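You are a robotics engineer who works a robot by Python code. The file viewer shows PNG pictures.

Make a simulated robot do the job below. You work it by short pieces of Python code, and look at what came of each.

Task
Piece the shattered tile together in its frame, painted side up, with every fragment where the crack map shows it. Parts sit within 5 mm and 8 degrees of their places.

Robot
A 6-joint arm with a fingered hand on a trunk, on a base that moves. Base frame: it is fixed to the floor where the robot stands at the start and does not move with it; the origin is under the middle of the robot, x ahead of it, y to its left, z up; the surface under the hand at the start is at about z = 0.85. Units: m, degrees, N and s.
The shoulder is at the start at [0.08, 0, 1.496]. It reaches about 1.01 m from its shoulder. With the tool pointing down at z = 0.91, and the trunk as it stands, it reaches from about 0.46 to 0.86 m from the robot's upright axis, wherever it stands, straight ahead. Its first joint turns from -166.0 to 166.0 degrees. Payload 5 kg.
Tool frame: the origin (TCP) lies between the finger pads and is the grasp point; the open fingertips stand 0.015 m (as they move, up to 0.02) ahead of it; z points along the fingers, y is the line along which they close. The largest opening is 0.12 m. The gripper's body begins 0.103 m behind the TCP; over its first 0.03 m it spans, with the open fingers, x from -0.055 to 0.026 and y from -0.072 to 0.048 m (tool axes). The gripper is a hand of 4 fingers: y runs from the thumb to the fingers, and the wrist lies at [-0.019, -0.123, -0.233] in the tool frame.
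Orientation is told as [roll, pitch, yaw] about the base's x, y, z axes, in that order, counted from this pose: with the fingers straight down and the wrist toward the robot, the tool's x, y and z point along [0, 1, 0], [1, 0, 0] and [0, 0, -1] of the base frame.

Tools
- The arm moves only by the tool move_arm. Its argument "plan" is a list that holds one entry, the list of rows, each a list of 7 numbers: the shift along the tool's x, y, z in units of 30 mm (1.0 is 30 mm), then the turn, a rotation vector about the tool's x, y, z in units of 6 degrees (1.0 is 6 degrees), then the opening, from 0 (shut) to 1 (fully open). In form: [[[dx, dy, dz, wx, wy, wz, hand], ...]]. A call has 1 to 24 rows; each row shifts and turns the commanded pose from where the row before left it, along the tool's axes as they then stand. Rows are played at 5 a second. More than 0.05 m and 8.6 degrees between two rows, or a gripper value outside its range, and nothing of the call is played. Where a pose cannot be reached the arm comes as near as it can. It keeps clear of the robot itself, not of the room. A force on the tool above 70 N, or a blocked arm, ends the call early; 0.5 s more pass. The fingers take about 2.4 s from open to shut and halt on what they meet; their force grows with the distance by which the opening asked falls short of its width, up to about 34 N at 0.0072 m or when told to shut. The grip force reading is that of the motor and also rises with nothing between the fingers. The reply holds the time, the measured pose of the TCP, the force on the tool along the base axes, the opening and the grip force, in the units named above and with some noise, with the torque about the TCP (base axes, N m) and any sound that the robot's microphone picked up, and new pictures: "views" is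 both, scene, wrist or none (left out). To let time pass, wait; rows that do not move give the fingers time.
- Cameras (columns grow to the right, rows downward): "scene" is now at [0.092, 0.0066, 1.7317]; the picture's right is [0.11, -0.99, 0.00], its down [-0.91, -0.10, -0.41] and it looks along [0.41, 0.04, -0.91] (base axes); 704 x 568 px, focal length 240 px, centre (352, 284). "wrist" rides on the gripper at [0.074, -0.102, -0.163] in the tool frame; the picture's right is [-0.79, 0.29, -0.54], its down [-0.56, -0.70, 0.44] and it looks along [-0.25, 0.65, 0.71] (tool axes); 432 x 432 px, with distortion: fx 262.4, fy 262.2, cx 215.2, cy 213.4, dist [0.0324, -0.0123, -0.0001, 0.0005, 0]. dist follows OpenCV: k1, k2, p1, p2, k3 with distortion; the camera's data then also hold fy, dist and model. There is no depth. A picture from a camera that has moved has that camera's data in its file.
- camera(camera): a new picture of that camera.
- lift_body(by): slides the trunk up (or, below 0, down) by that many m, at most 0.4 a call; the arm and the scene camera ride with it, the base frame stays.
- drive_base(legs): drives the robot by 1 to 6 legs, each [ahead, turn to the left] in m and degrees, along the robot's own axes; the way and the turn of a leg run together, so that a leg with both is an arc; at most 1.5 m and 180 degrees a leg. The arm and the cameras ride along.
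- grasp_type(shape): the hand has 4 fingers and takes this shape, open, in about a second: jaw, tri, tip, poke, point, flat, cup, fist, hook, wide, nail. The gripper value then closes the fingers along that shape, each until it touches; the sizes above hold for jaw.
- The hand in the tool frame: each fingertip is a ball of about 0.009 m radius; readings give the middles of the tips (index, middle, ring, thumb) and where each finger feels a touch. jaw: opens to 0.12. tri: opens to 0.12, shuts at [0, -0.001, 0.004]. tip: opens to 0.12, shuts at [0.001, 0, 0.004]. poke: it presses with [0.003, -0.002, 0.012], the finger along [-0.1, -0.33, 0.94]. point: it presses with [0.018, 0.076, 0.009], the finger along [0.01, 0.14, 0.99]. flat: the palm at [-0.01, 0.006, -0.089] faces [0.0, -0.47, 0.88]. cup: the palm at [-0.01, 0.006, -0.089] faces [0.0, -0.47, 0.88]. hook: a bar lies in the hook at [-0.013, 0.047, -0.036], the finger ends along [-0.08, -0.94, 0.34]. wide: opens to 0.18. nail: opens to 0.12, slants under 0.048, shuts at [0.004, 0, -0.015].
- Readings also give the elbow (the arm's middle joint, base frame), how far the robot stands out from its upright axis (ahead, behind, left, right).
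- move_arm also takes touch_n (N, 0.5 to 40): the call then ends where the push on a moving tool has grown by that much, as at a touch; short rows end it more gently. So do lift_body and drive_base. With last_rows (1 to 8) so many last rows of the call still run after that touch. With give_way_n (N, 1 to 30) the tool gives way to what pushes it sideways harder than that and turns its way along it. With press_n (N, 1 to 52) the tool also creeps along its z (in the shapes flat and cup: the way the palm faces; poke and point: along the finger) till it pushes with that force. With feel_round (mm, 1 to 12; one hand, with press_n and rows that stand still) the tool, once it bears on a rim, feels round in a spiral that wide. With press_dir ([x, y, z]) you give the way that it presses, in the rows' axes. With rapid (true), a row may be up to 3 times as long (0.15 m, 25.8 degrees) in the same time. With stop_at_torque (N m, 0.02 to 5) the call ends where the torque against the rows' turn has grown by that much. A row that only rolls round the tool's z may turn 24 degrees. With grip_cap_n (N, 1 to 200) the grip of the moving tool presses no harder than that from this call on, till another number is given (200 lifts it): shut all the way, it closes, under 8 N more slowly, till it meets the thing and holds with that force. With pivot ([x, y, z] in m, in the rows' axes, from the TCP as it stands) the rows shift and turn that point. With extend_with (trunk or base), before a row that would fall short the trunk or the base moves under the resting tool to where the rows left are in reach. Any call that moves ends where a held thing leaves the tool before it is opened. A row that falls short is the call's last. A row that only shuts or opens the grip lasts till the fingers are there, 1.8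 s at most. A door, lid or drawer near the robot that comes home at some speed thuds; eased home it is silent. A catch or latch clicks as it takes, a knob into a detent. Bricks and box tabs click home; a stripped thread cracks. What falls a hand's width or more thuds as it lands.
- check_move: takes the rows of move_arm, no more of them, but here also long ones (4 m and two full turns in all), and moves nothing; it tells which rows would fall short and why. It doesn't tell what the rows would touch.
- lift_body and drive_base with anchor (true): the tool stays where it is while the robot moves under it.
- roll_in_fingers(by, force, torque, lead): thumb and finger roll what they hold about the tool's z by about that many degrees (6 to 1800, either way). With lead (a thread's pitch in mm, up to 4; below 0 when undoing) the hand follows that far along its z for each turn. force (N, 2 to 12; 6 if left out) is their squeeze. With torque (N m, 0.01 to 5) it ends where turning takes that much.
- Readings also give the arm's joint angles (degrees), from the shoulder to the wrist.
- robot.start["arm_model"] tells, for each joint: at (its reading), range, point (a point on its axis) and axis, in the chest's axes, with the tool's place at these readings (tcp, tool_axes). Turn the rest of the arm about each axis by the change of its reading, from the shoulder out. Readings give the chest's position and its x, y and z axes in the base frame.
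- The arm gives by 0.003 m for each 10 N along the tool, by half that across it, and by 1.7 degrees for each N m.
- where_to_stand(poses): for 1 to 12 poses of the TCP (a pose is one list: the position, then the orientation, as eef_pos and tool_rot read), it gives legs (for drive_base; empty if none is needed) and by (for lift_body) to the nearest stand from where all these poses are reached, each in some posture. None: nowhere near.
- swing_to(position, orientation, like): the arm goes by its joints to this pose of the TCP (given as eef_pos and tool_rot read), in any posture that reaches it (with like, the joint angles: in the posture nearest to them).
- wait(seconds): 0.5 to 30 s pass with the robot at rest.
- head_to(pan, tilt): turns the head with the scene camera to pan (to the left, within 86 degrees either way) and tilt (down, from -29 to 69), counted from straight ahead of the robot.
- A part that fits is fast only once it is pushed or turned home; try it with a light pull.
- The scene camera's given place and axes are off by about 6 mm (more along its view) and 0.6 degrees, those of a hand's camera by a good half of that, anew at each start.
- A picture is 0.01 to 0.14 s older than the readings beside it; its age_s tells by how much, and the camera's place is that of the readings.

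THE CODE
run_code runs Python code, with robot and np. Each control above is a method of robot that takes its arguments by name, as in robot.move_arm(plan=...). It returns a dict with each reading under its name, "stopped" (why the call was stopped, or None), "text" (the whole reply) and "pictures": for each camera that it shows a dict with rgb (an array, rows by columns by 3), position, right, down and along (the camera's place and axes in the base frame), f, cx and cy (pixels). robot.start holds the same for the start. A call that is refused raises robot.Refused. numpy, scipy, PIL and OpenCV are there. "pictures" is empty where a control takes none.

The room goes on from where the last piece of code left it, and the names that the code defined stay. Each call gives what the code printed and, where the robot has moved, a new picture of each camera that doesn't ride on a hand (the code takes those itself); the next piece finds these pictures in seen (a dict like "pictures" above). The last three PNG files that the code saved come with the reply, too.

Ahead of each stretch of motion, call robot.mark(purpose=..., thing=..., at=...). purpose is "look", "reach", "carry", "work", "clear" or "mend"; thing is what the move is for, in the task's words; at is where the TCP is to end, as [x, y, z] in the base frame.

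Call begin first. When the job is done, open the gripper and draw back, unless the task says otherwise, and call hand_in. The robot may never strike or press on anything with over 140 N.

Request:
begin()

```text
The code runs in /workdir/runs/start0.
t: 0.0
eef_pos: [0.5841, -0.113, 1.1115]
tool_rot: [0.1, 0.1, -0.1]
contact_force: [0.6, -0.8, -0.3]
moment: [-0.02, 0.01, 0.03]
finger_gap: 0.1198
finger_force: 0.2
shape: jaw
fingertips: [[0.008, 0.0682, 0.0048], [-0.0141, 0.0689, 0.0047], [-0.0352, 0.0686, 0.0], [0.0007, -0.0688, 0.0026]]
joint angles: [19.1, 16.2, 0.0, 122.5, 11.7, -103.0, -12.8]
elbow: [0.2216, -0.0488, 1.1147]
trunk travel left (down, up): [-0.775, 0.065]
robot x, y, heading: [0.0031, -0.0012, 0.1]
stands out: [0.677, 0.296, 0.338, 0.338]
chest position: [0.0006, 0.0, 1.496]
chest axes: [[1.0, 0.0, -0.0001], [0.0, 1.0, 0.0], [0.0001, 0.0, 1.0]]
head pan, tilt: [6.2, 65.7]
at 0 s; pictures: scene
```

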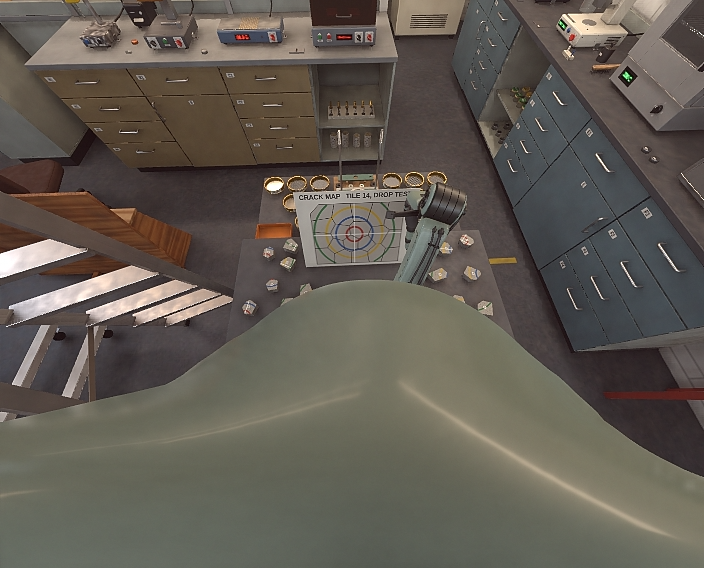

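```python
from PIL import Image
import cv2, json
print({k:v for k,v in robot.start.items() if k not in ('pictures',)})
p=robot.start['pictures']
for k,v in p.items():
    print(k,{a:b for a,b in v.items() if a!='rgb'})
im=p['scene']['rgb']
Image.fromarray(im[160:340,210:530]).resize((1600,900),Image.LANCZOS).save('a.png')
w=robot.camera(camera='wrist')
print(w.keys())
print({a:b for a,b in w['pictures']['wrist'].items() if a!='rgb'})
Image.fromarray(w['pictures']['wrist']['rgb']).resize((1000,1000),Image.LANCZOS).save('b.png')
```

```text
{'stopped': None, 'text': 't: 0.0\neef_pos: [0.5841, -0.113, 1.1115]\ntool_rot: [0.1, 0.1, -0.1]\ncontact_force: [0.6, -0.8, -0.3]\nmoment: [-0.02, 0.01, 0.03]\nfinger_gap: 0.1198\nfinger_force: 0.2\nshape: jaw\nfingertips: [[0.008, 0.0682, 0.0048], [-0.0141, 0.0689, 0.0047], [-0.0352, 0.0686, 0.0], [0.0007, -0.0688, 0.0026]]\njoint angles: [19.1, 16.2, 0.0, 122.5, 11.7, -103.0, -12.8]\nelbow: [0.2216, -0.0488, 1.1147]\ntrunk travel left (down, up): [-0.775, 0.065]\nrobot x, y, heading: [0.0031, -0.0012, 0.1]\nstands out: [0.677, 0.296, 0.338, 0.338]\nchest position: [0.0006, 0.0, 1.496]\nchest axes: [[1.0, 0.0, -0.0001], [0.0, 1.0, 0.0], [0.0001, 0.0, 1.0]]\nhead pan, tilt: [6.2, 65.7]', 't': 0.0, 'eef_pos': [0.5841, -0.113, 1.1115], 'tool_rot': [0.1, 0.1, -0.1], 'contact_force': [0.6, -0.8, -0.3], 'moment': [-0.02, 0.01, 0.03], 'finger_gap': 0.1198, 'finger_force': 0.2, 'shape': 'jaw', 'fingertips': [[0.008, 0.0682, 0.0048], [-0.0141, 0.0689, 0.0047], [-0.0352, 0.0686, 0.0], [0.0007, -0.0688, 0.0026]], 'joint angles': [19.1, 16.2, 0.0, 122.5, 11.7, -103.0, -12.8], 'elbow': [0.2216, -0.0488, 1.1147], 'trunk travel left (down, up)': [-0.775, 0.065], 'robot x, y, heading': [0.0031, -0.0012, 0.1], 'stands out': [0.677, 0.296, 0.338, 0.338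], 'chest position': [0.0006, 0.0, 1.496], 'chest axes': [[1.0, 0.0, -0.0001], [0.0, 1.0, 0.0], [0.0001, 0.0, 1.0]], 'head pan, tilt': [6.2, 65.7], 'arm_model': {'at': [19.13, 16.15, 0.0, 122.51, 11.67, -102.95, -12.81], 'range': [[-164.0, 164.0], [-66.0, 124.0], [0.0, 0.0], [2.0, 147.0], [-164.0, 164.0], [-115.0, 115.0], [-172.0, 172.0]], 'point': [[0.0799, 0.0001, 0.1051], [0.0799, 0.0001, 0.0001], [0.112, -0.0111, -0.1172], [0.222, -0.0493, -0.3802], [0.3174, -0.0823, -0.3241], [0.4616, -0.1324, -0.1505], [0.5037, -0.1324, -0.2064]], 'axis': [[0.0001, 0.0, -1.0], [-0.3278, -0.9448, 0.0], [0.0, 0.0, 0.0], [-0.3278, -0.9448, 0.0], [0.6239, -0.2164, 0.7509], [-0.1774, -0.975, -0.1336], [0.6019, -0.0001, -0.7986]], 'slides': [False, False, False, False, False, False, False], 'tcp': [0.5845, -0.1129, -0.3835], 'tool_axes': [[0.0003, 1.0, 0.0001], [1.0, -0.0003, 0.0001], [0.0001, 0.0001, -1.0]]}}
scene {'position': array([0.092 , 0.0066, 1.7317]), 'right': array([ 0.1076, -0.9942,  0.    ]), 'down': array([-0.9062, -0.098 , -0.4113]), 'along': array([ 0.4089,  0.0443, -0.9115]), 'f': 240.1, 'cx': 352.0, 'cy': 284.0, 'age_s': 0.106}
wrist {'position': array([ 0.4824, -0.0394,  1.2755]), 'right': array([ 0.2892, -0.7891,  0.5418]), 'down': array([-0.7013, -0.56  , -0.4411]), 'along': array([ 0.6515, -0.2525, -0.7155]), 'f': 262.4, 'cx': 215.2, 'cy': 213.4, 'fy': 262.2, 'dist': array([ 0.0324, -0.0123, -0.0001,  0.0005,  0.    ]), 'model': 'radial', 'age_s': 0.117}
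dict_keys(['stopped', 'text', 'taken', 'pictures'])
{'position': array([ 0.4824, -0.0394,  1.2755]), 'right': array([ 0.2892, -0.7891,  0.5418]), 'down': array([-0.7013, -0.56  , -0.4411]), 'along': array([ 0.6515, -0.2525, -0.7155]), 'f': 262.4, 'cx': 215.2, 'cy': 213.4, 'fy': 262.2, 'dist': array([ 0.0324, -0.0123, -0.0001,  0.0005,  0.    ]), 'model': 'radial', 'age_s': 0.117}
at 0 s; pictures: a.png, b.png
```

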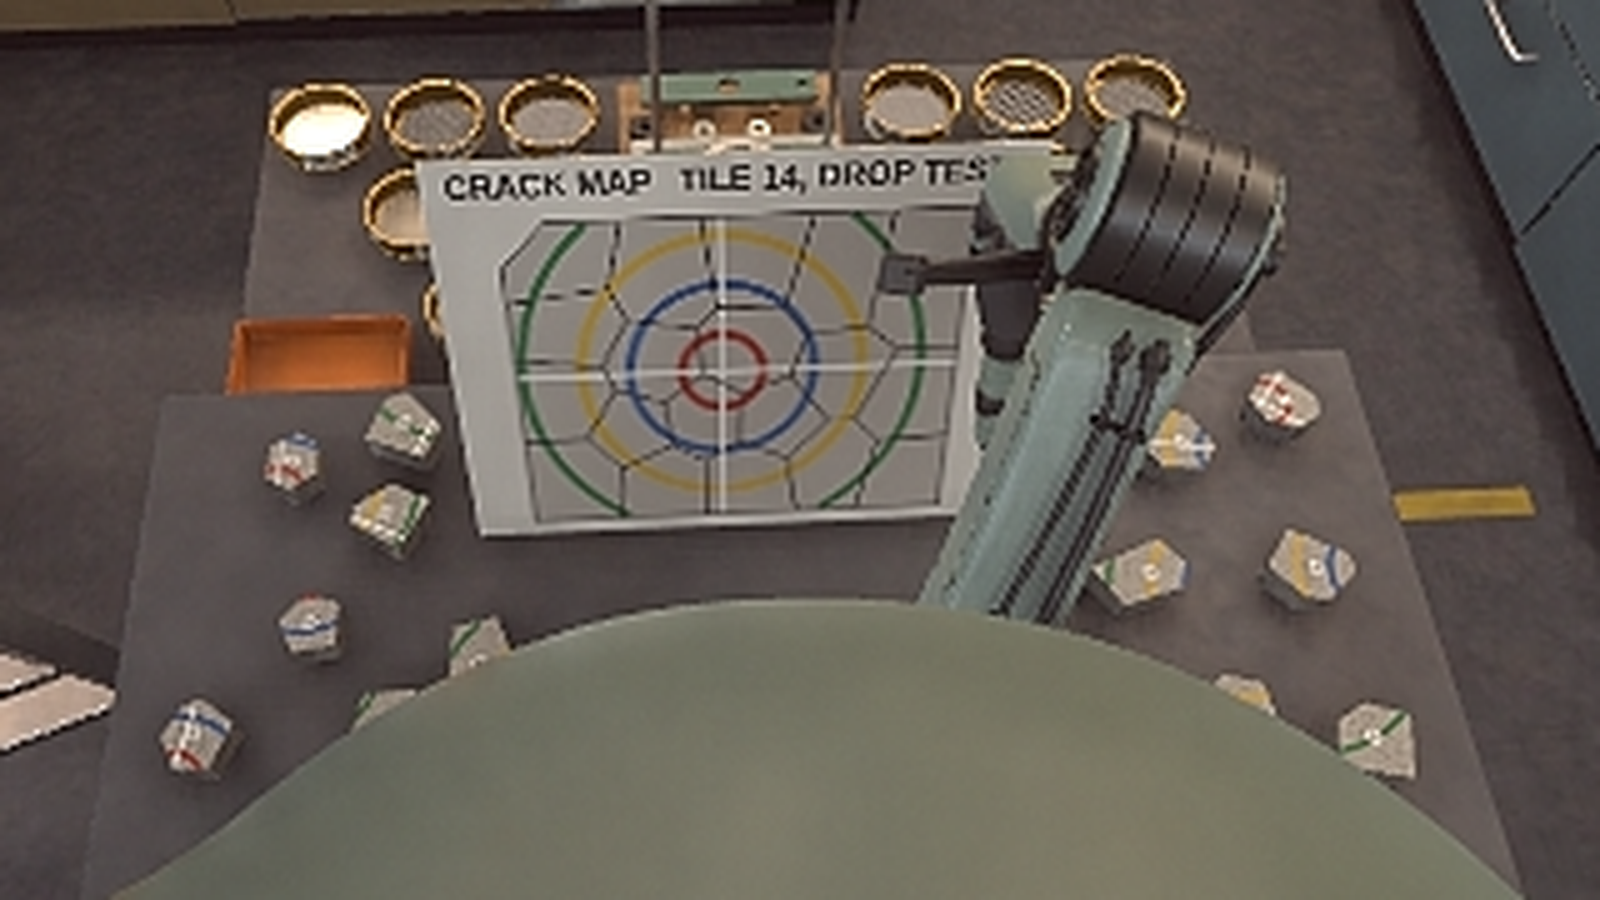

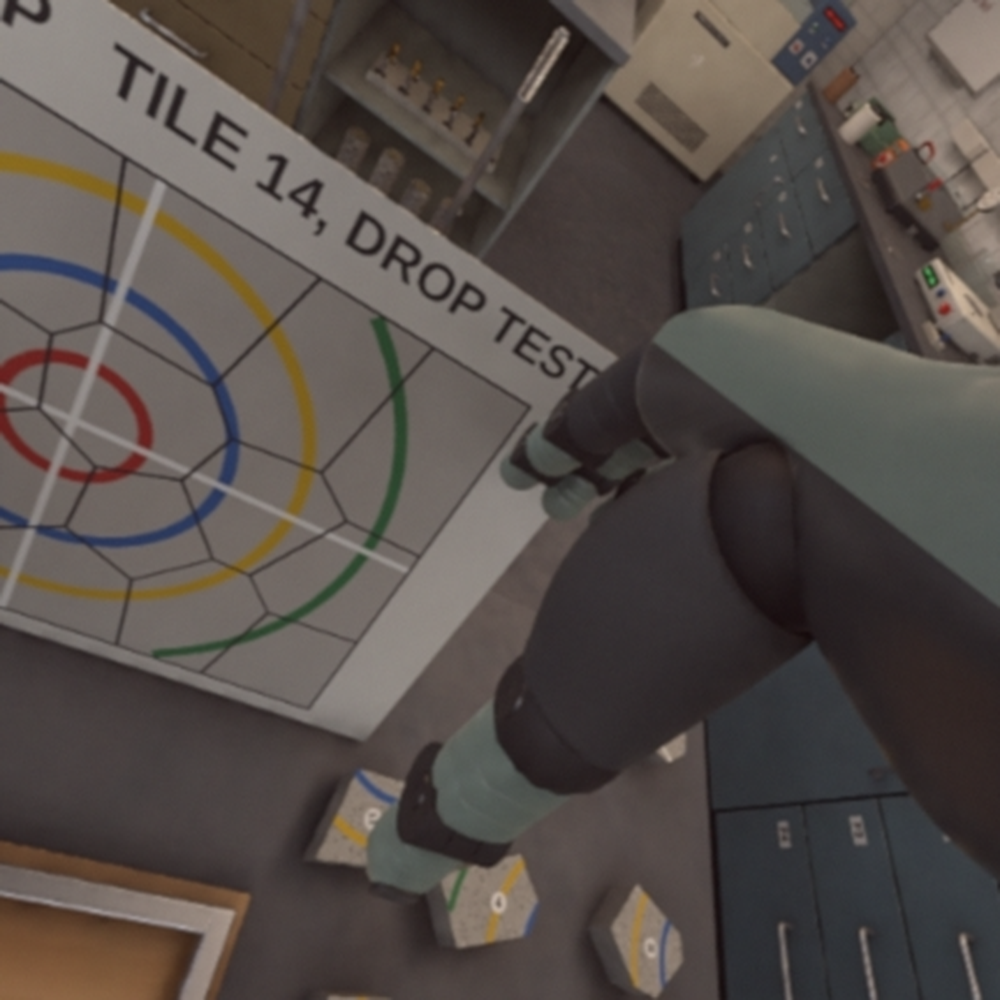

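```python
lib = r'''
import numpy as np, cv2, pickle
from PIL import Image, ImageDraw
from scipy.spatial.transform import Rotation as Rot
def camK(c):
    return np.array([[c['f'],0,c['cx']],[0,c.get('fy',c['f']),c['cy']],[0,0,1.]])
def camR(c):
    R=np.array([c['right'],c['down'],c['along']],float)
    u,s,vt=np.linalg.svd(R); return u@vt
def proj(c,P):
    P=np.asarray(P,float); sh=P.shape[:-1]
    q=(P.reshape(-1,3)-c['position'])@camR(c).T
    z=np.where(q[:,2]>1e-4,q[:,2],np.nan)
    x=q[:,0]/z; y=q[:,1]/z
    if 'dist' in c:
        k1,k2,p1,p2,k3=c['dist']; r2=x*x+y*y
        r2=np.where(r2<2.5,r2,np.nan)
        d=1+k1*r2+k2*r2*r2+k3*r2**3
        x,y=x*d+2*p1*x*y+p2*(r2+2*x*x), y*d+p1*(r2+2*y*y)+2*p2*x*y
    return np.stack([c['f']*x+c['cx'],c.get('fy',c['f'])*y+c['cy']],-1).reshape(sh+(2,))
def rays(c,uv):
    uv=np.asarray(uv,float).reshape(-1,1,2)
    n=cv2.undistortPoints(uv,camK(c),np.array(c.get('dist',np.zeros(5)),float)).reshape(-1,2)
    d=np.c_[n,np.ones(len(n))]@camR(c)
    return d/np.linalg.norm(d,axis=1,keepdims=True)
def back(c,uv,z):
    d=rays(c,uv); t=(z-c['position'][2])/d[:,2]
    return c['position']+d*t[:,None]
def ortho(c,z,x0,x1,y0,y1,res,img=None,interp=cv2.INTER_CUBIC):
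    # top view: up=+x, left=+y
    xs=np.arange(x1,x0,-res); ys=np.arange(y1,y0,-res)
    X,Y=np.meshgrid(xs,ys,indexing='ij')
    uv=proj(c,np.stack([X,Y,np.full_like(X,z)],-1)); uv=np.nan_to_num(uv,nan=-100).astype(np.float32)
    return cv2.remap(c['rgb'] if img is None else img,uv[...,0],uv[...,1],interp)
def grid(im,x0,x1,y0,y1,res,step=0.05):
    I=Image.fromarray(np.clip(im,0,255).astype(np.uint8)); d=ImageDraw.Draw(I)
    for x in np.arange(np.ceil(x0/step)*step,x1,step):
        r=(x1-x)/res; d.line([(0,r),(12,r)],fill=(255,255,0)); d.text((14,r-5),'%.2f'%x,fill=(255,255,0))
        for y in np.arange(np.ceil(y0/step)*step,y1,step):
            cc=(y1-y)/res; d.line([(cc-2,r),(cc+2,r)],fill=(0,255,255)); d.line([(cc,r-2),(cc,r+2)],fill=(0,255,255))
    for y in np.arange(np.ceil(y0/step)*step,y1,step):
        cc=(y1-y)/res; d.line([(cc,0),(cc,12)],fill=(255,255,0)); d.text((cc-12,14),'%.2f'%y,fill=(255,255,0))
    return I
def tri(cs,uvs):
    A=np.zeros((3,3)); b=np.zeros(3); ds=[]
    for c,uv in zip(cs,uvs):
        d=rays(c,uv)[0]; M=np.eye(3)-np.outer(d,d); A+=M; b+=M@c['position']; ds.append(M)
    p=np.linalg.solve(A,b)
    return p,[float(np.linalg.norm(M@(p-c['position']))) for M,c in zip(ds,cs)]
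'''
open('lib.py','w').write(lib); exec(lib)
def snap(cam,n=6):
    ims=[];cs=[]
    for i in range(n):
        c=robot.camera(camera=cam)['pictures'][cam]; ims.append(c['rgb'].astype(np.float32)); cs.append(c)
    c=dict(cs[-1]); c['f32']=np.mean(ims,0); c['rgb']=np.clip(c['f32']+.5,0,255).astype(np.uint8)
    for k in ('position','right','down','along'): c[k]=np.mean([x[k] for x in cs],0)
    c['noise']=float(np.std(ims,0).mean()); c['pstd']=np.std([x['position'] for x in cs],0)
    return c
S0=snap('scene'); W0=snap('wrist')
print(S0['noise'],W0['noise'],S0['pstd'],W0['pstd'])
a=(0.2,1.0,-0.6,0.7,0.001)
grid(ortho(S0,0.85,*a),*a).save('a.png')
grid(ortho(W0,0.85,*a),*a).save('b.png')
Image.fromarray(W0['rgb'][320:432,120:310]).resize((1520,896),Image.LANCZOS).save('c.png')
```

```text
0.6916429400444031 4.67489767074585 [1.38777878e-17 8.67361738e-19 0.00000000e+00] [0. 0. 0.]
at 0 s; pictures: a.png, b.png, c.png
```

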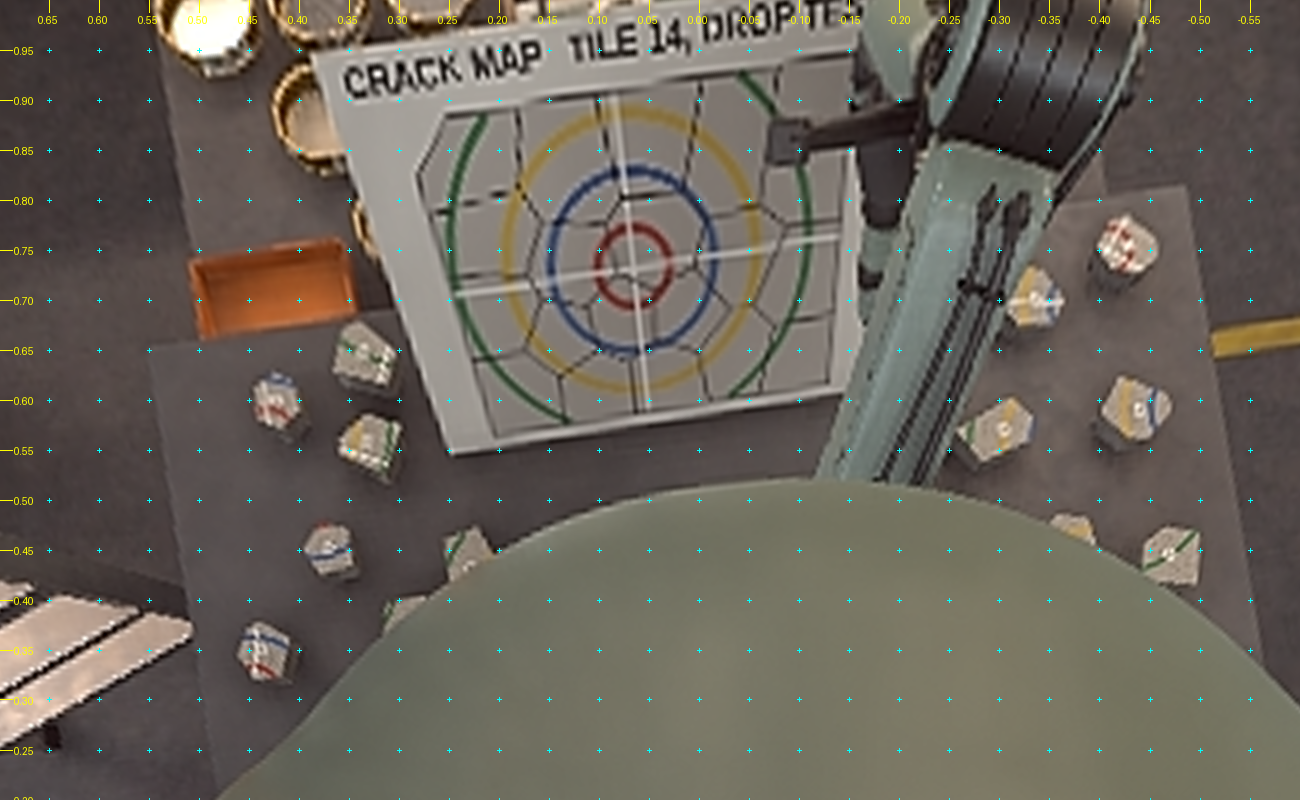

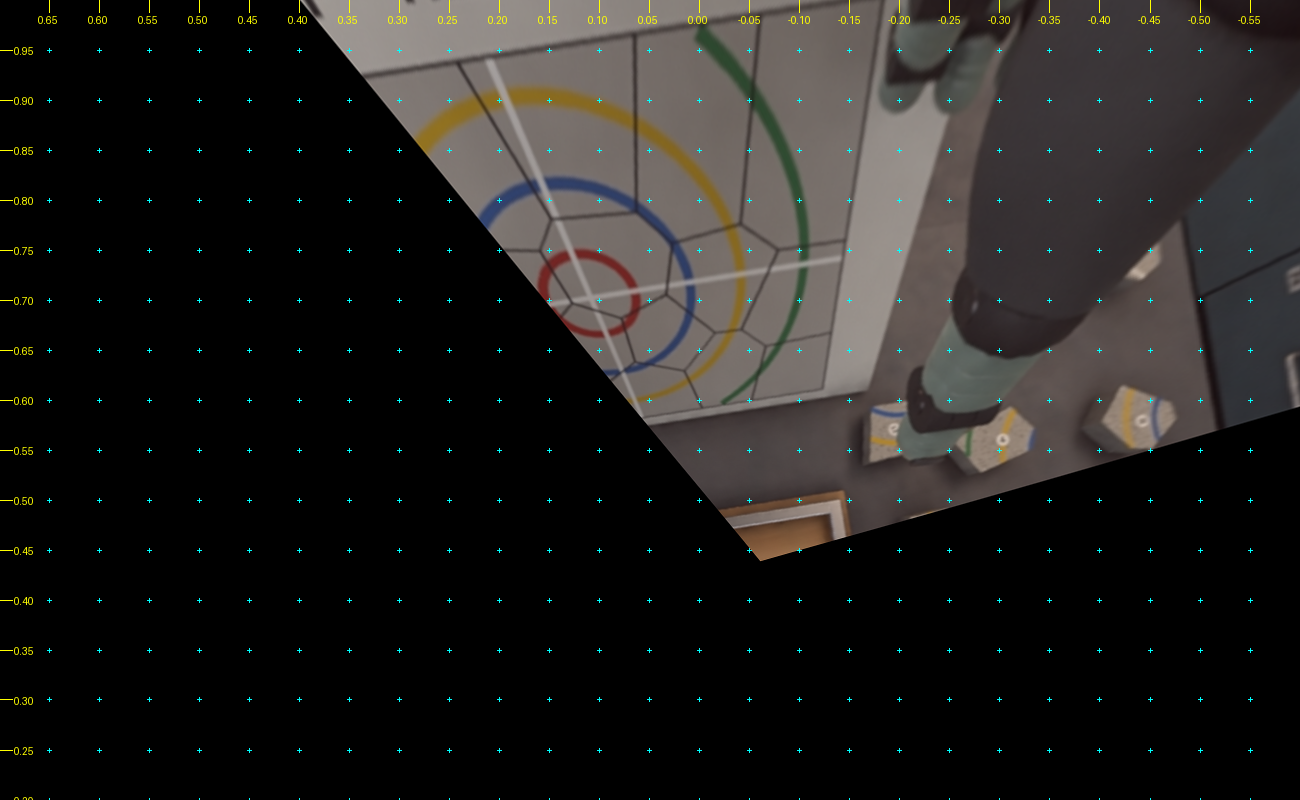

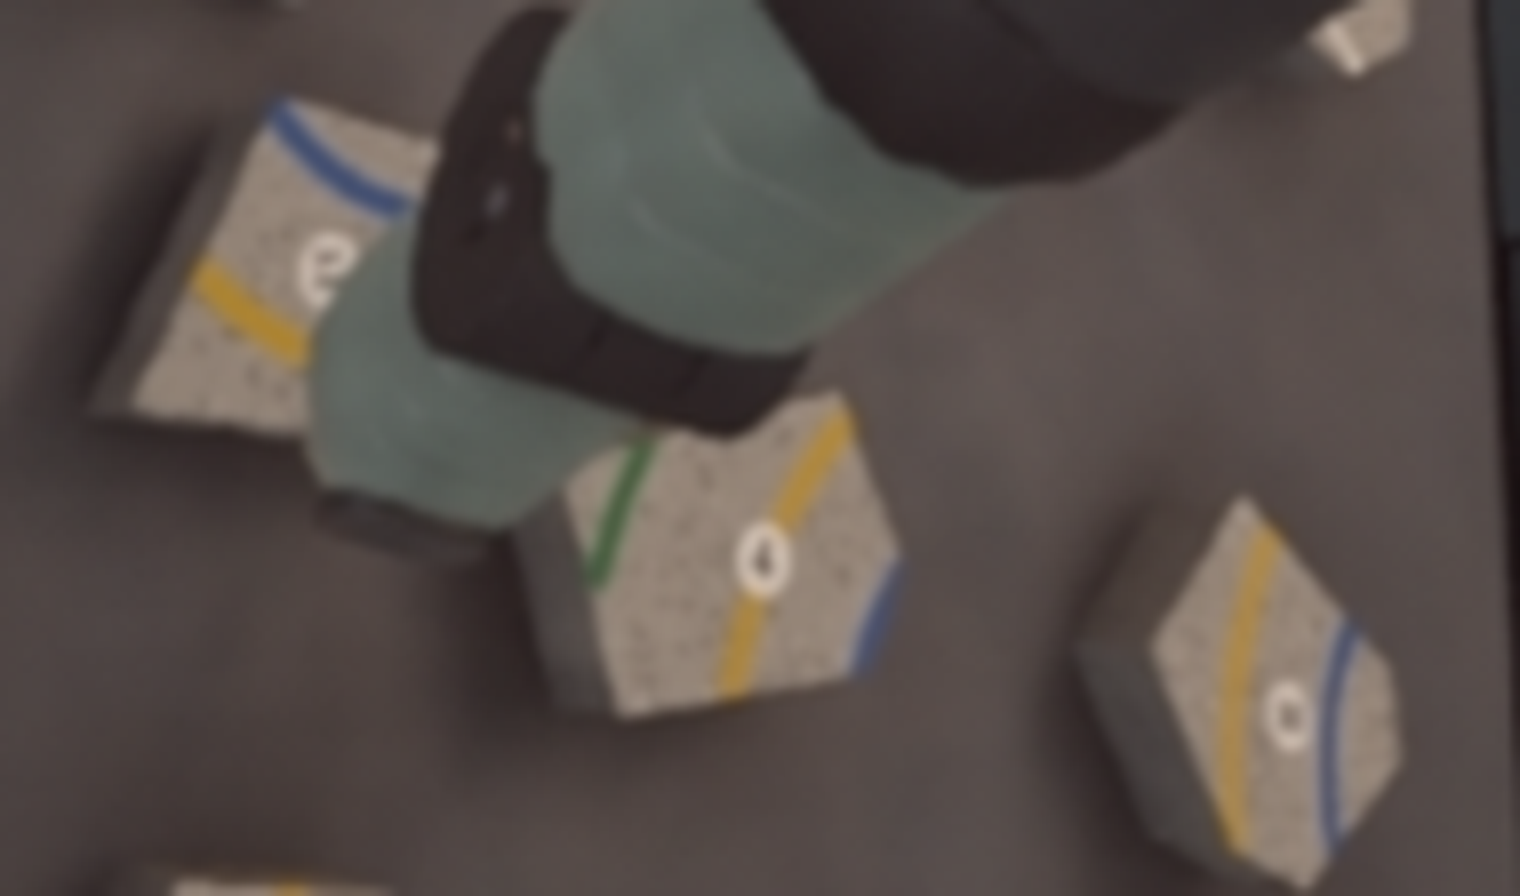

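```python
lib2=r'''
AM=robot.start['arm_model']
JI=[0,1,3,4,5,6]
Q0=np.array(AM['at'])[JI]; JP=np.array(AM['point'])[JI]; JA=np.array(AM['axis'])[JI]; JA=JA/np.linalg.norm(JA,axis=1,keepdims=True)
JR=np.array(AM['range'])[JI]
R_DOWN=np.array([[0,1,0],[1,0,0],[0,0,-1.]]).T
def rodr(a,t):
    K=np.array([[0,-a[2],a[1]],[a[2],0,-a[0]],[-a[1],a[0],0]]); return np.eye(3)+np.sin(t)*K+(1-np.cos(t))*K@K
def fk(q,full=False):
    R=np.eye(3); t=np.zeros(3); ps=[];ax=[]
    for i in range(6):
        ps.append(R@JP[i]+t); ax.append(R@JA[i])
        Ri=rodr(JA[i],np.radians(q[i]-Q0[i])); t=R@(JP[i]-Ri@JP[i])+t; R=R@Ri
    p=R@np.array(AM['tcp'])+t; Rt=R@np.array(AM['tool_axes']).T
    return (p,Rt,np.array(ps),np.array(ax)) if full else (p,Rt)
def rpy2R(r):
    return Rot.from_euler('xyz',r,degrees=True).as_matrix()@R_DOWN
def R2rpy(R):
    return Rot.from_matrix(R@R_DOWN.T).as_euler('xyz',degrees=True)
def Rz(d): return rodr([0,0,1],np.radians(d))
def ik(p,R,q,it=40):
    q=np.array(q,float)
    for k in range(it):
        pp,RR,ps,ax=fk(q,True)
        e=np.r_[p-pp,0.2*Rot.from_matrix(R@RR.T).as_rotvec()]
        if np.linalg.norm(e)<1e-4: return q,True
        J=np.r_[np.cross(ax,pp-ps).T,0.2*ax.T]
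        dq=np.degrees(np.linalg.solve(J.T@J+1e-5*np.eye(6),J.T@e))
        m=np.abs(dq).max()
        if m>15: dq*=15/m
        q=np.clip(q+dq,JR[:,0],JR[:,1])
    return q,False
'''
open('lib2.py','w').write(lib2); exec(lib2)
print(fk(Q0)); 
for dz in (0.06,0,-0.1,-0.2,-0.3):
    print('trunk',dz)
    for r in np.arange(0.3,1.0,0.05):
        s=''
        res={}
        for sg in (1,-1):
            q=Q0.copy()
            for yaw in range(0,sg*181,sg*15):
                q2,ok=ik(np.array([r,0,0.89-1.496-dz]),Rz(yaw)@R_DOWN,q)
                res[yaw]=ok; q=q2
        print('%.2f'%r,''.join('#' if res[y] else '.' for y in range(-180,181,15)))
```

```text
(array([ 0.5845, -0.1129, -0.3835]), array([[ 3.e-04,  1.e+00,  1.e-04],
       [ 1.e+00, -3.e-04,  1.e-04],
       [ 1.e-04,  1.e-04, -1.e+00]]))
trunk 0.06
0.30 ......##############.....
0.35 .....###############.....
0.40 .....###############.....
0.45 .....################....
0.50 ....##################...
0.55 .#######################.
0.60 ...##################....
0.65 .....##############......
0.70 ......###########........
0.75 ........########.........
0.80 ..........####...........
0.85 .........................
0.90 .........................
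0.95 .........................
trunk 0
0.30 .......###########.......
0.35 ......#############......
0.40 ......#############......
0.45 ......#############......
0.50 ......##############.....
0.55 .....################....
0.60 .#..####################.
0.65 ...#################.....
0.70 .....##############......
0.75 .......##########........
0.80 ........#######..........
0.85 ...........##............
0.90 .........................
0.95 .........................
trunk -0.1
0.30 ........###..####........
0.35 ........#########........
0.40 ........#########........
0.45 ........#########........
0.50 .......###########.......
0.55 .......###########.......
0.60 .......############......
0.65 ......##############.....
0.70 ....################.....
0.75 .....#############.......
0.80 .......##########........
0.85 ........#######..........
0.90 ...........##............
0.95 .........................
trunk -0.2
0.30 .........................
0.35 .........................
0.40 .........................
0.45 .........######..........
0.50 .........#######.........
0.55 .........#######.........
0.60 ........#########........
0.65 ........##########.......
0.70 .......############......
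0.75 ....################.....
0.80 ......############.......
0.85 .......#########.........
0.90 .........######..........
0.95 .........................
trunk -0.3
0.30 .........................
0.35 .........................
0.40 .........................
0.45 .........................
0.50 .........................
0.55 .........................
0.60 ............#............
0.65 ..........######.........
0.70 .........########........
0.75 ........###########......
0.80 .....#############.......
0.85 .......##########........
0.90 .........######..........
0.95 ...........##............
at 0 s; pictures: none, as the robot has not moved
```

```python
def row_to(p0,R0,p1,R1,g):
    d=R0.T@(np.array(p1)-p0)/0.03
    w=np.degrees(Rot.from_matrix(R0.T@R1).as_rotvec())/6
    return [float(x) for x in np.r_[d,w,g]]
p0=np.array(robot.start['eef_pos']); R0=rpy2R(robot.start['tool_rot'])
for r,yaw in [(0.3,0),(0.4,0),(0.45,0),(0.45,60),(0.45,-60),(0.5,90),(0.5,-90),(0.55,105),(0.55,-100),(0.6,120),(0.6,-100)]:
    res=robot.check_move(plan=[[row_to(p0,R0,[r,0,0.89],Rz(yaw)@R_DOWN,1)]])
    print(r,yaw,res['text'])
print(res.keys())
```

```text
0.3 0 would fall short: row 1 (row 1: the arm would meet the robot's body; short by 0.174 m and 0.0 degrees; no clear posture reaches the last pose from here; it does with the base 0.1 m ahead and 0.0 to the left; it does with the tool turned by [11.0, -11.0, 0.0] degrees about the base axes; with extend_with the robot looks for a place from which the rows are in reach)
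fingertips at the last pose, as now bent (base frame): [[0.369, 0.007, 0.886], [0.37, -0.015, 0.885], [0.37, -0.037, 0.89], [0.232, -0.001, 0.888]]
0.4 0 would fall short: row 1 (row 1: the arm would meet the robot's body; short by 0.083 m and 0.0 degrees; no clear posture reaches the last pose from here; it does with the base -0.1 m ahead and 0.0 to the left; it does with the tool turned by [0.0, 15.0, 0.0] degrees about the base axes; with extend_with the robot looks for a place from which the rows are in reach)
fingertips at the last pose, as now bent (base frame): [[0.469, 0.008, 0.886], [0.47, -0.014, 0.885], [0.47, -0.036, 0.89], [0.332, -0.001, 0.888]]
0.45 0 would fall short: row 1 (row 1: the arm would meet the robot's body; short by 0.019 m and 0.0 degrees; the last pose is in reach with the trunk moved by -0.1 m; with extend_with the robot looks for a place from which the rows are in reach)
fingertips at the last pose, as now bent (base frame): [[0.519, 0.008, 0.886], [0.52, -0.014, 0.885], [0.52, -0.036, 0.891], [0.382, -0.001, 0.888]]
0.45 60 every row is in reach
fingertips at the last pose, as now bent (base frame): [[0.478, 0.062, 0.886], [0.497, 0.052, 0.885], [0.516, 0.041, 0.89], [0.416, -0.06, 0.888]]
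0.45 -60 every row is in reach
fingertips at the last pose, as now bent (base frame): [[0.492, -0.055, 0.887], [0.473, -0.067, 0.885], [0.454, -0.078, 0.89], [0.416, 0.059, 0.888]]
0.5 90 every row is in reach
fingertips at the last pose, as now bent (base frame): [[0.493, 0.068, 0.886], [0.515, 0.069, 0.885], [0.537, 0.069, 0.89], [0.501, -0.069, 0.889]]
0.5 -90 every row is in reach
fingertips at the last pose, as now bent (base frame): [[0.509, -0.068, 0.887], [0.487, -0.069, 0.886], [0.465, -0.069, 0.89], [0.501, 0.069, 0.888]]
0.55 105 every row is in reach
fingertips at the last pose, as now bent (base frame): [[0.525, 0.063, 0.886], [0.546, 0.07, 0.885], [0.568, 0.076, 0.89], [0.569, -0.067, 0.889]]
0.55 -100 every row is in reach
fingertips at the last pose, as now bent (base frame): [[0.547, -0.069, 0.887], [0.525, -0.066, 0.886], [0.503, -0.062, 0.89], [0.563, 0.068, 0.888]]
0.6 120 every row is in reach
fingertips at the last pose, as now bent (base frame): [[0.56, 0.054, 0.886], [0.578, 0.066, 0.885], [0.597, 0.077, 0.89], [0.635, -0.06, 0.889]]
0.6 -100 every row is in reach
fingertips at the last pose, as now bent (base frame): [[0.597, -0.069, 0.887], [0.575, -0.066, 0.886], [0.553, -0.062, 0.891], [0.613, 0.068, 0.888]]
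dict_keys(['stopped', 'text', 'every row is in reach', 'fingertips at the last pose, as now bent (base frame)', 'pictures'])
at 0 s; pictures: scene
```

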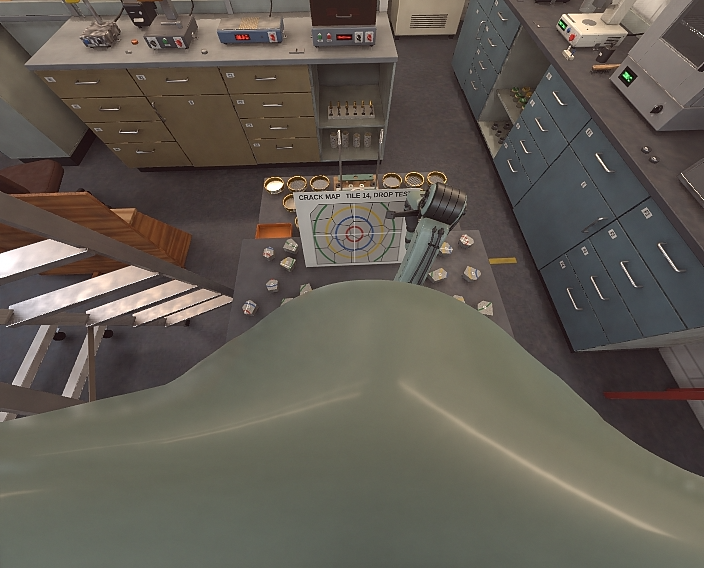

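```python
robot.mark(purpose='look',thing='frame and fragments',at=[0.364,-0.113,1.11])
r=robot.drive_base(legs=[[-0.22,0]])
print(r['text'])
S1=snap('scene'); W1=snap('wrist',10)
print(S1['position'],W1['position'])
a=(0.1,0.85,-0.6,0.6,0.00085)
grid(ortho(S1,0.875,*a),*a).save('a.png')
grid(ortho(W1,0.875,*a),*a).save('b.png')
Image.fromarray(W1['rgb']).resize((1000,1000),Image.LANCZOS).save('c.png')
```

```text
t: 7.0
eef_pos: [0.3999, -0.1118, 1.1112]
tool_rot: [0.1, 0.1, 0.0]
contact_force: [-0.1, 0.4, 0.8]
moment: [-0.01, 0.01, 0.02]
finger_gap: 0.1196
finger_force: 0.0
shape: jaw
fingertips: [[0.008, 0.0682, 0.0048], [-0.0141, 0.0689, 0.0047], [-0.0352, 0.0686, 0.0], [0.0007, -0.0688, 0.0026]]
joint angles: [19.1, 16.2, 0.0, 122.5, 11.7, -102.9, -12.8]
elbow: [0.0374, -0.0507, 1.1131]
trunk travel left (down, up): [-0.775, 0.065]
robot x, y, heading: [-0.1828, -0.0003, -0.2]
stands out: [0.677, 0.296, 0.338, 0.338]
chest position: [-0.1847, -0.0001, 1.4947]
chest axes: [[1.0, 0.0017, -0.0003], [-0.0017, 1.0, 0.0], [0.0003, 0.0, 1.0]]
head pan, tilt: [6.2, 65.7]
stops so far: 1
stopped in leg 1: the robot was blocked (base on something outside, left, 0.04 m up); the commanded pose is now the measured one
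[-0.0933  0.0066  1.7316] [ 0.2965 -0.0375  1.2747]
at 7 s; pictures: scene, a.png, b.png, c.png
```

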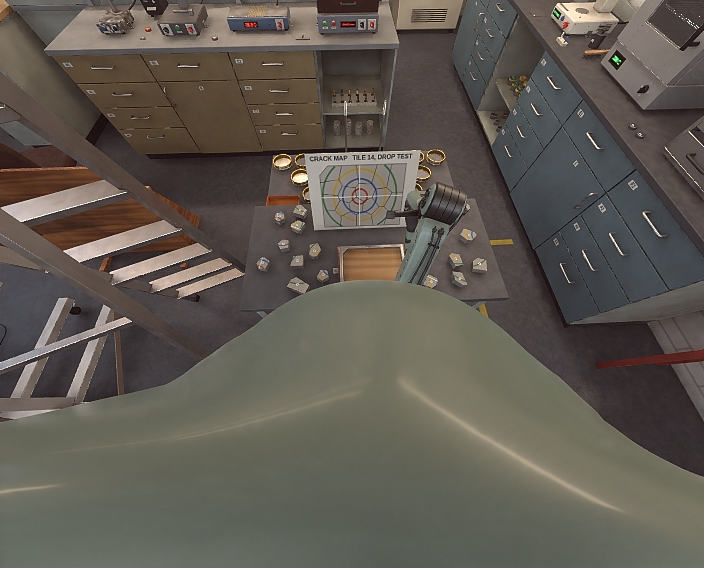

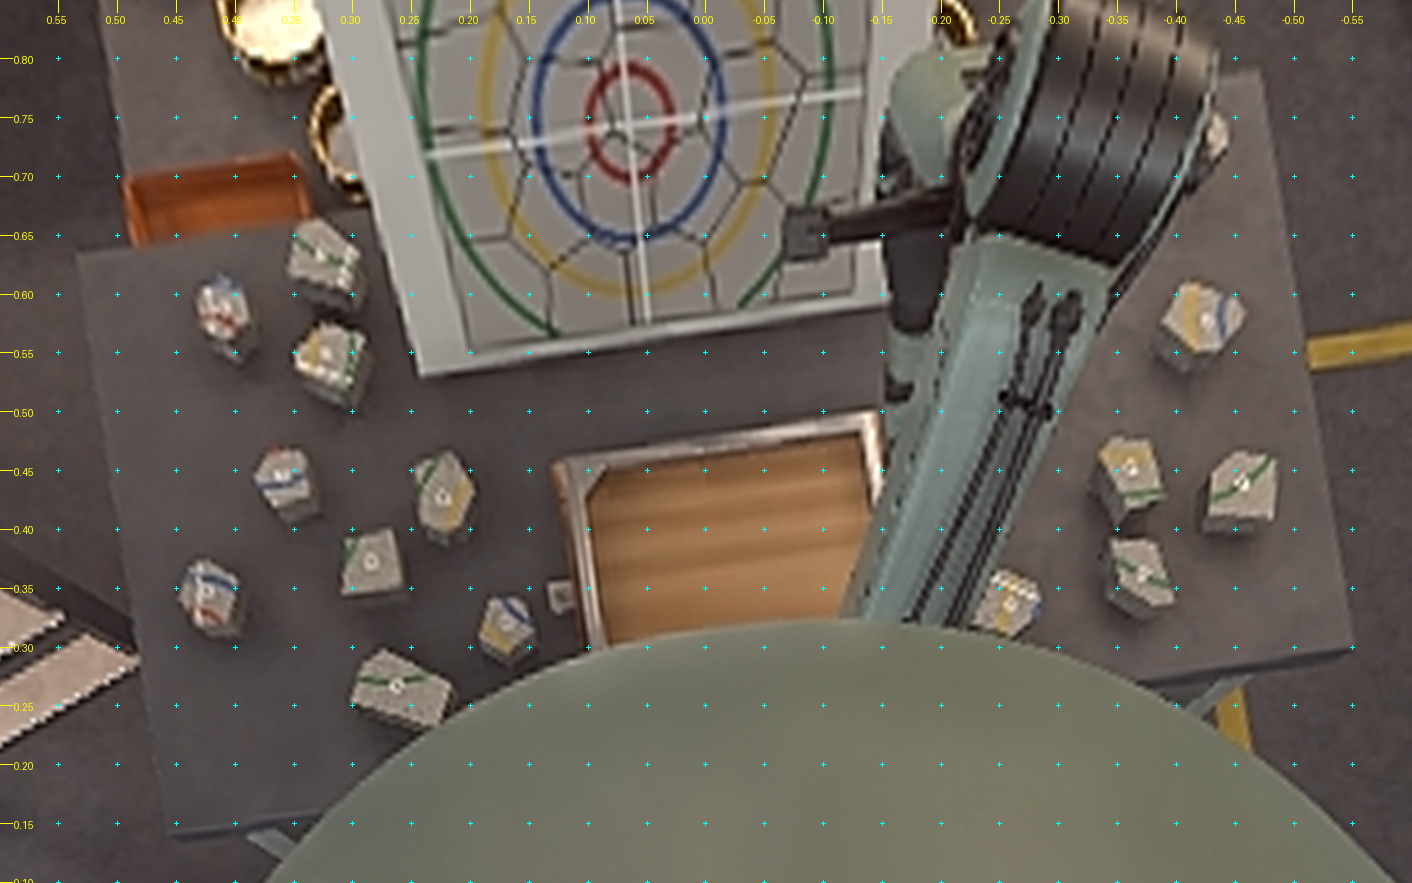

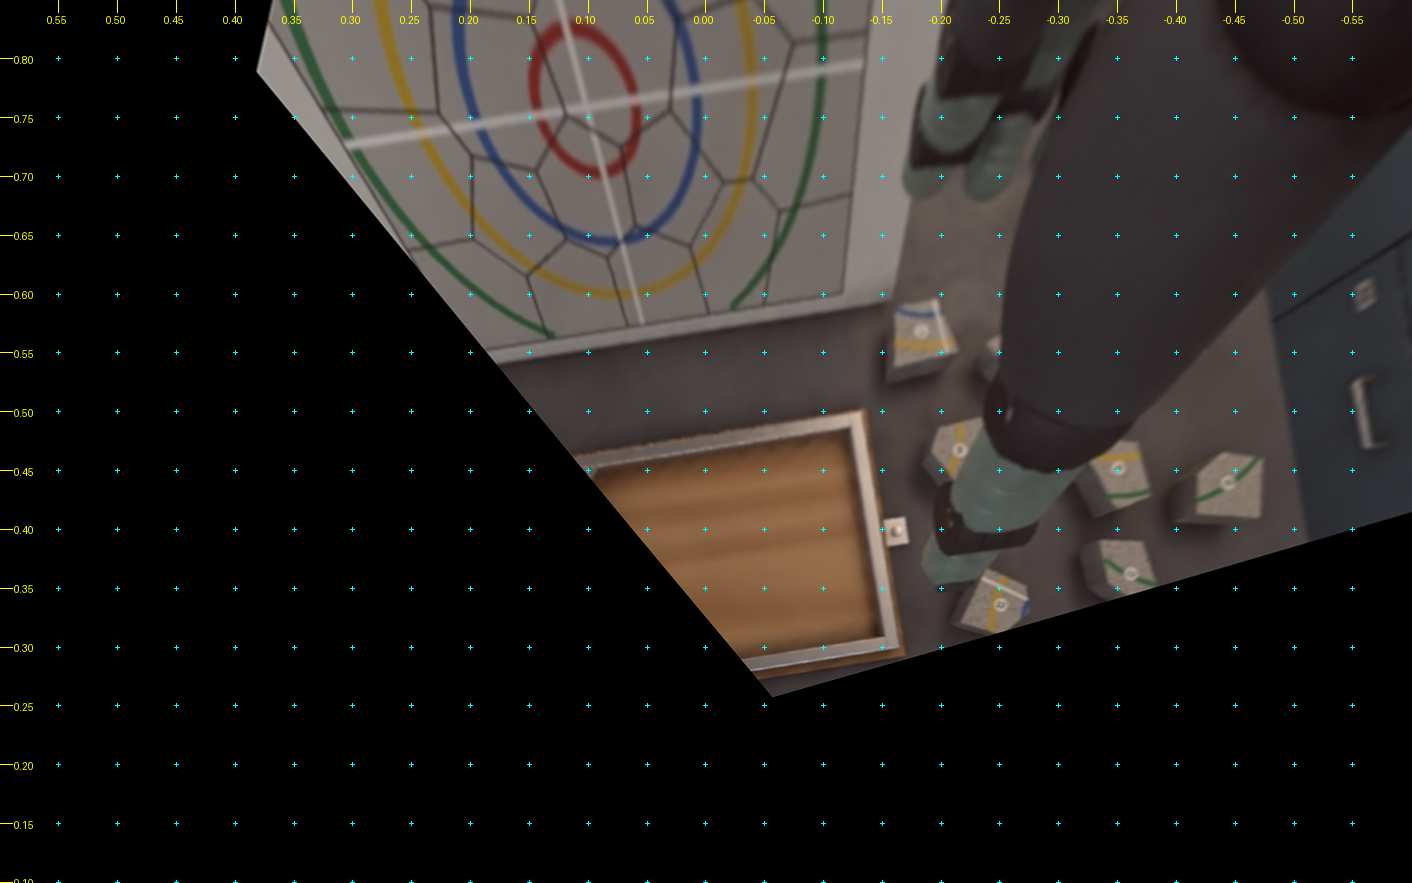

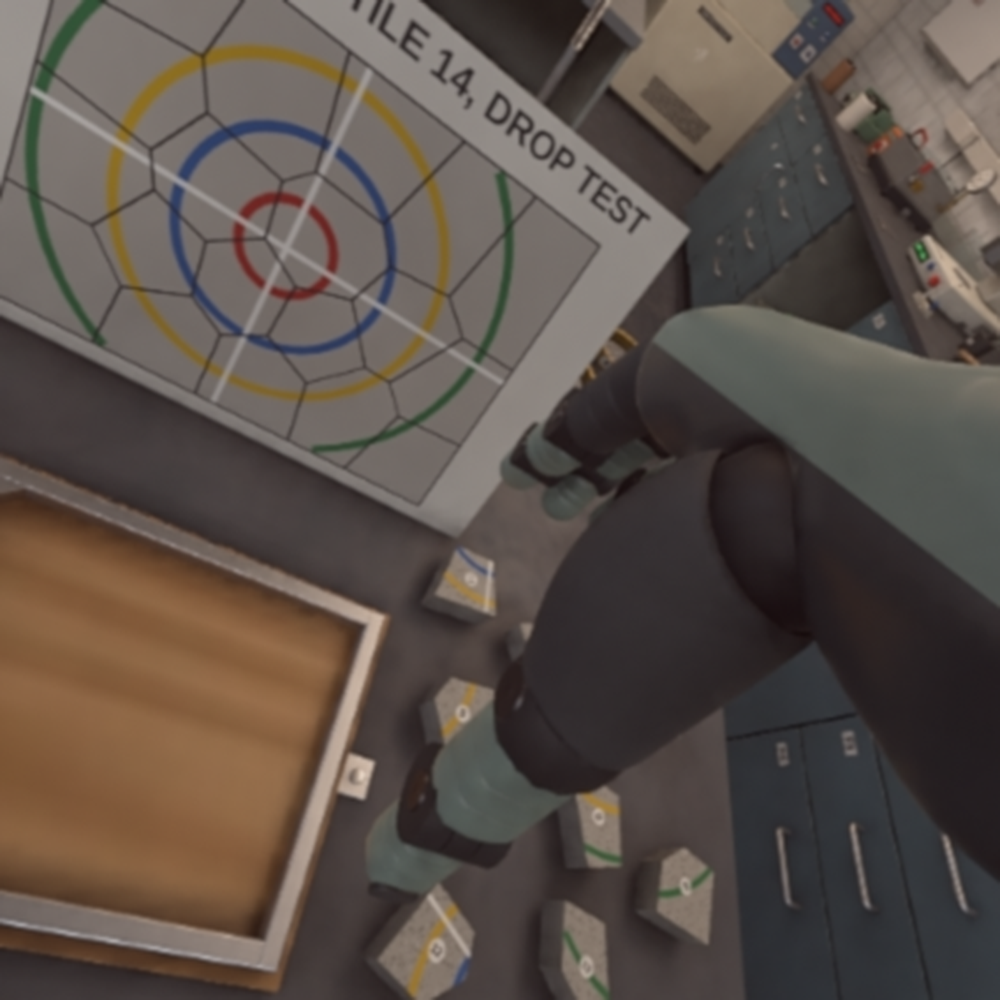

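```python
k=432/1000
def px(u,v): return [(u+.5)*k-.5,(v+.5)*k-.5]
TR=tri([W0,W1],[px(530,407),px(600,245)]);BR=tri([W0,W1],[px(308,708),px(420,503)]);CC=tri([W0,W1],[px(72,424),px(287,246)])
T=tri([W0,W1],[px(161,181),px(368,70)]); B=tri([W0,W1],[px(4,607),px(215,402)]); RR_=tri([W0,W1],[px(409,569),px(502,381)])
for n,v in zip('TR BR C T B R'.split(),(TR,BR,CC,T,B,RR_)): print(n,np.round(v[0],4),np.round(v[1],4))
pts=np.array([v[0] for v in (TR,BR,CC,T,B,RR_)])
ex=RR_[0]-CC[0]; ex[2]=0; ex/=np.linalg.norm(ex); ey=T[0]-B[0]; ey-=ex*(ey@ex); ey/=np.linalg.norm(ey)
print(ex,ey,(pts-CC[0])@np.array([ex,ey,np.cross(ex,ey)]).T)
def rect(c,O,ex,ey,hw,hh,res,img=None):
    a=np.arange(-hw,hw,res); b=np.arange(hh,-hh,-res)
    A,B_=np.meshgrid(a,b)
    uv=np.nan_to_num(proj(c,O+A[...,None]*ex+B_[...,None]*ey),nan=-100).astype(np.float32)
    return cv2.remap(c['rgb'] if img is None else img,uv[...,0],uv[...,1],cv2.INTER_CUBIC)
ims=[rect(c,CC[0],ex,ey,0.2,0.15,0.0005) for c in (W0,W1,S0,S1)]
Image.fromarray(np.vstack([np.hstack(ims[:2]),np.hstack(ims[2:])])).save('a.png')
```

```text
TR [ 0.7099 -0.1014  1.0903] [0.0009 0.0009]
BR [ 0.6041 -0.1165  0.8753] [0.0006 0.0006]
C [0.6288 0.0609 0.9891] [0.0013 0.0013]
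T [0.6885 0.0737 1.0846] [0.0002 0.0002]
B [0.5781 0.0527 0.8714] [0.0006 0.0006]
R [ 0.6614 -0.1079  0.9844] [0.0015 0.0015]
[ 0.18977766 -0.98182709  0.        ] [0.45766251 0.08846173 0.88471439] [[ 0.17481915  0.11225352  0.00395281]
 [ 0.16953388 -0.12765219 -0.00188265]
 [ 0.          0.          0.        ]
 [-0.00121719  0.11292256 -0.00953627]
 [-0.00151068 -0.1280834  -0.00953627]
 [ 0.17199412 -0.00421319 -0.00221982]]
at 7 s; pictures: a.png
```

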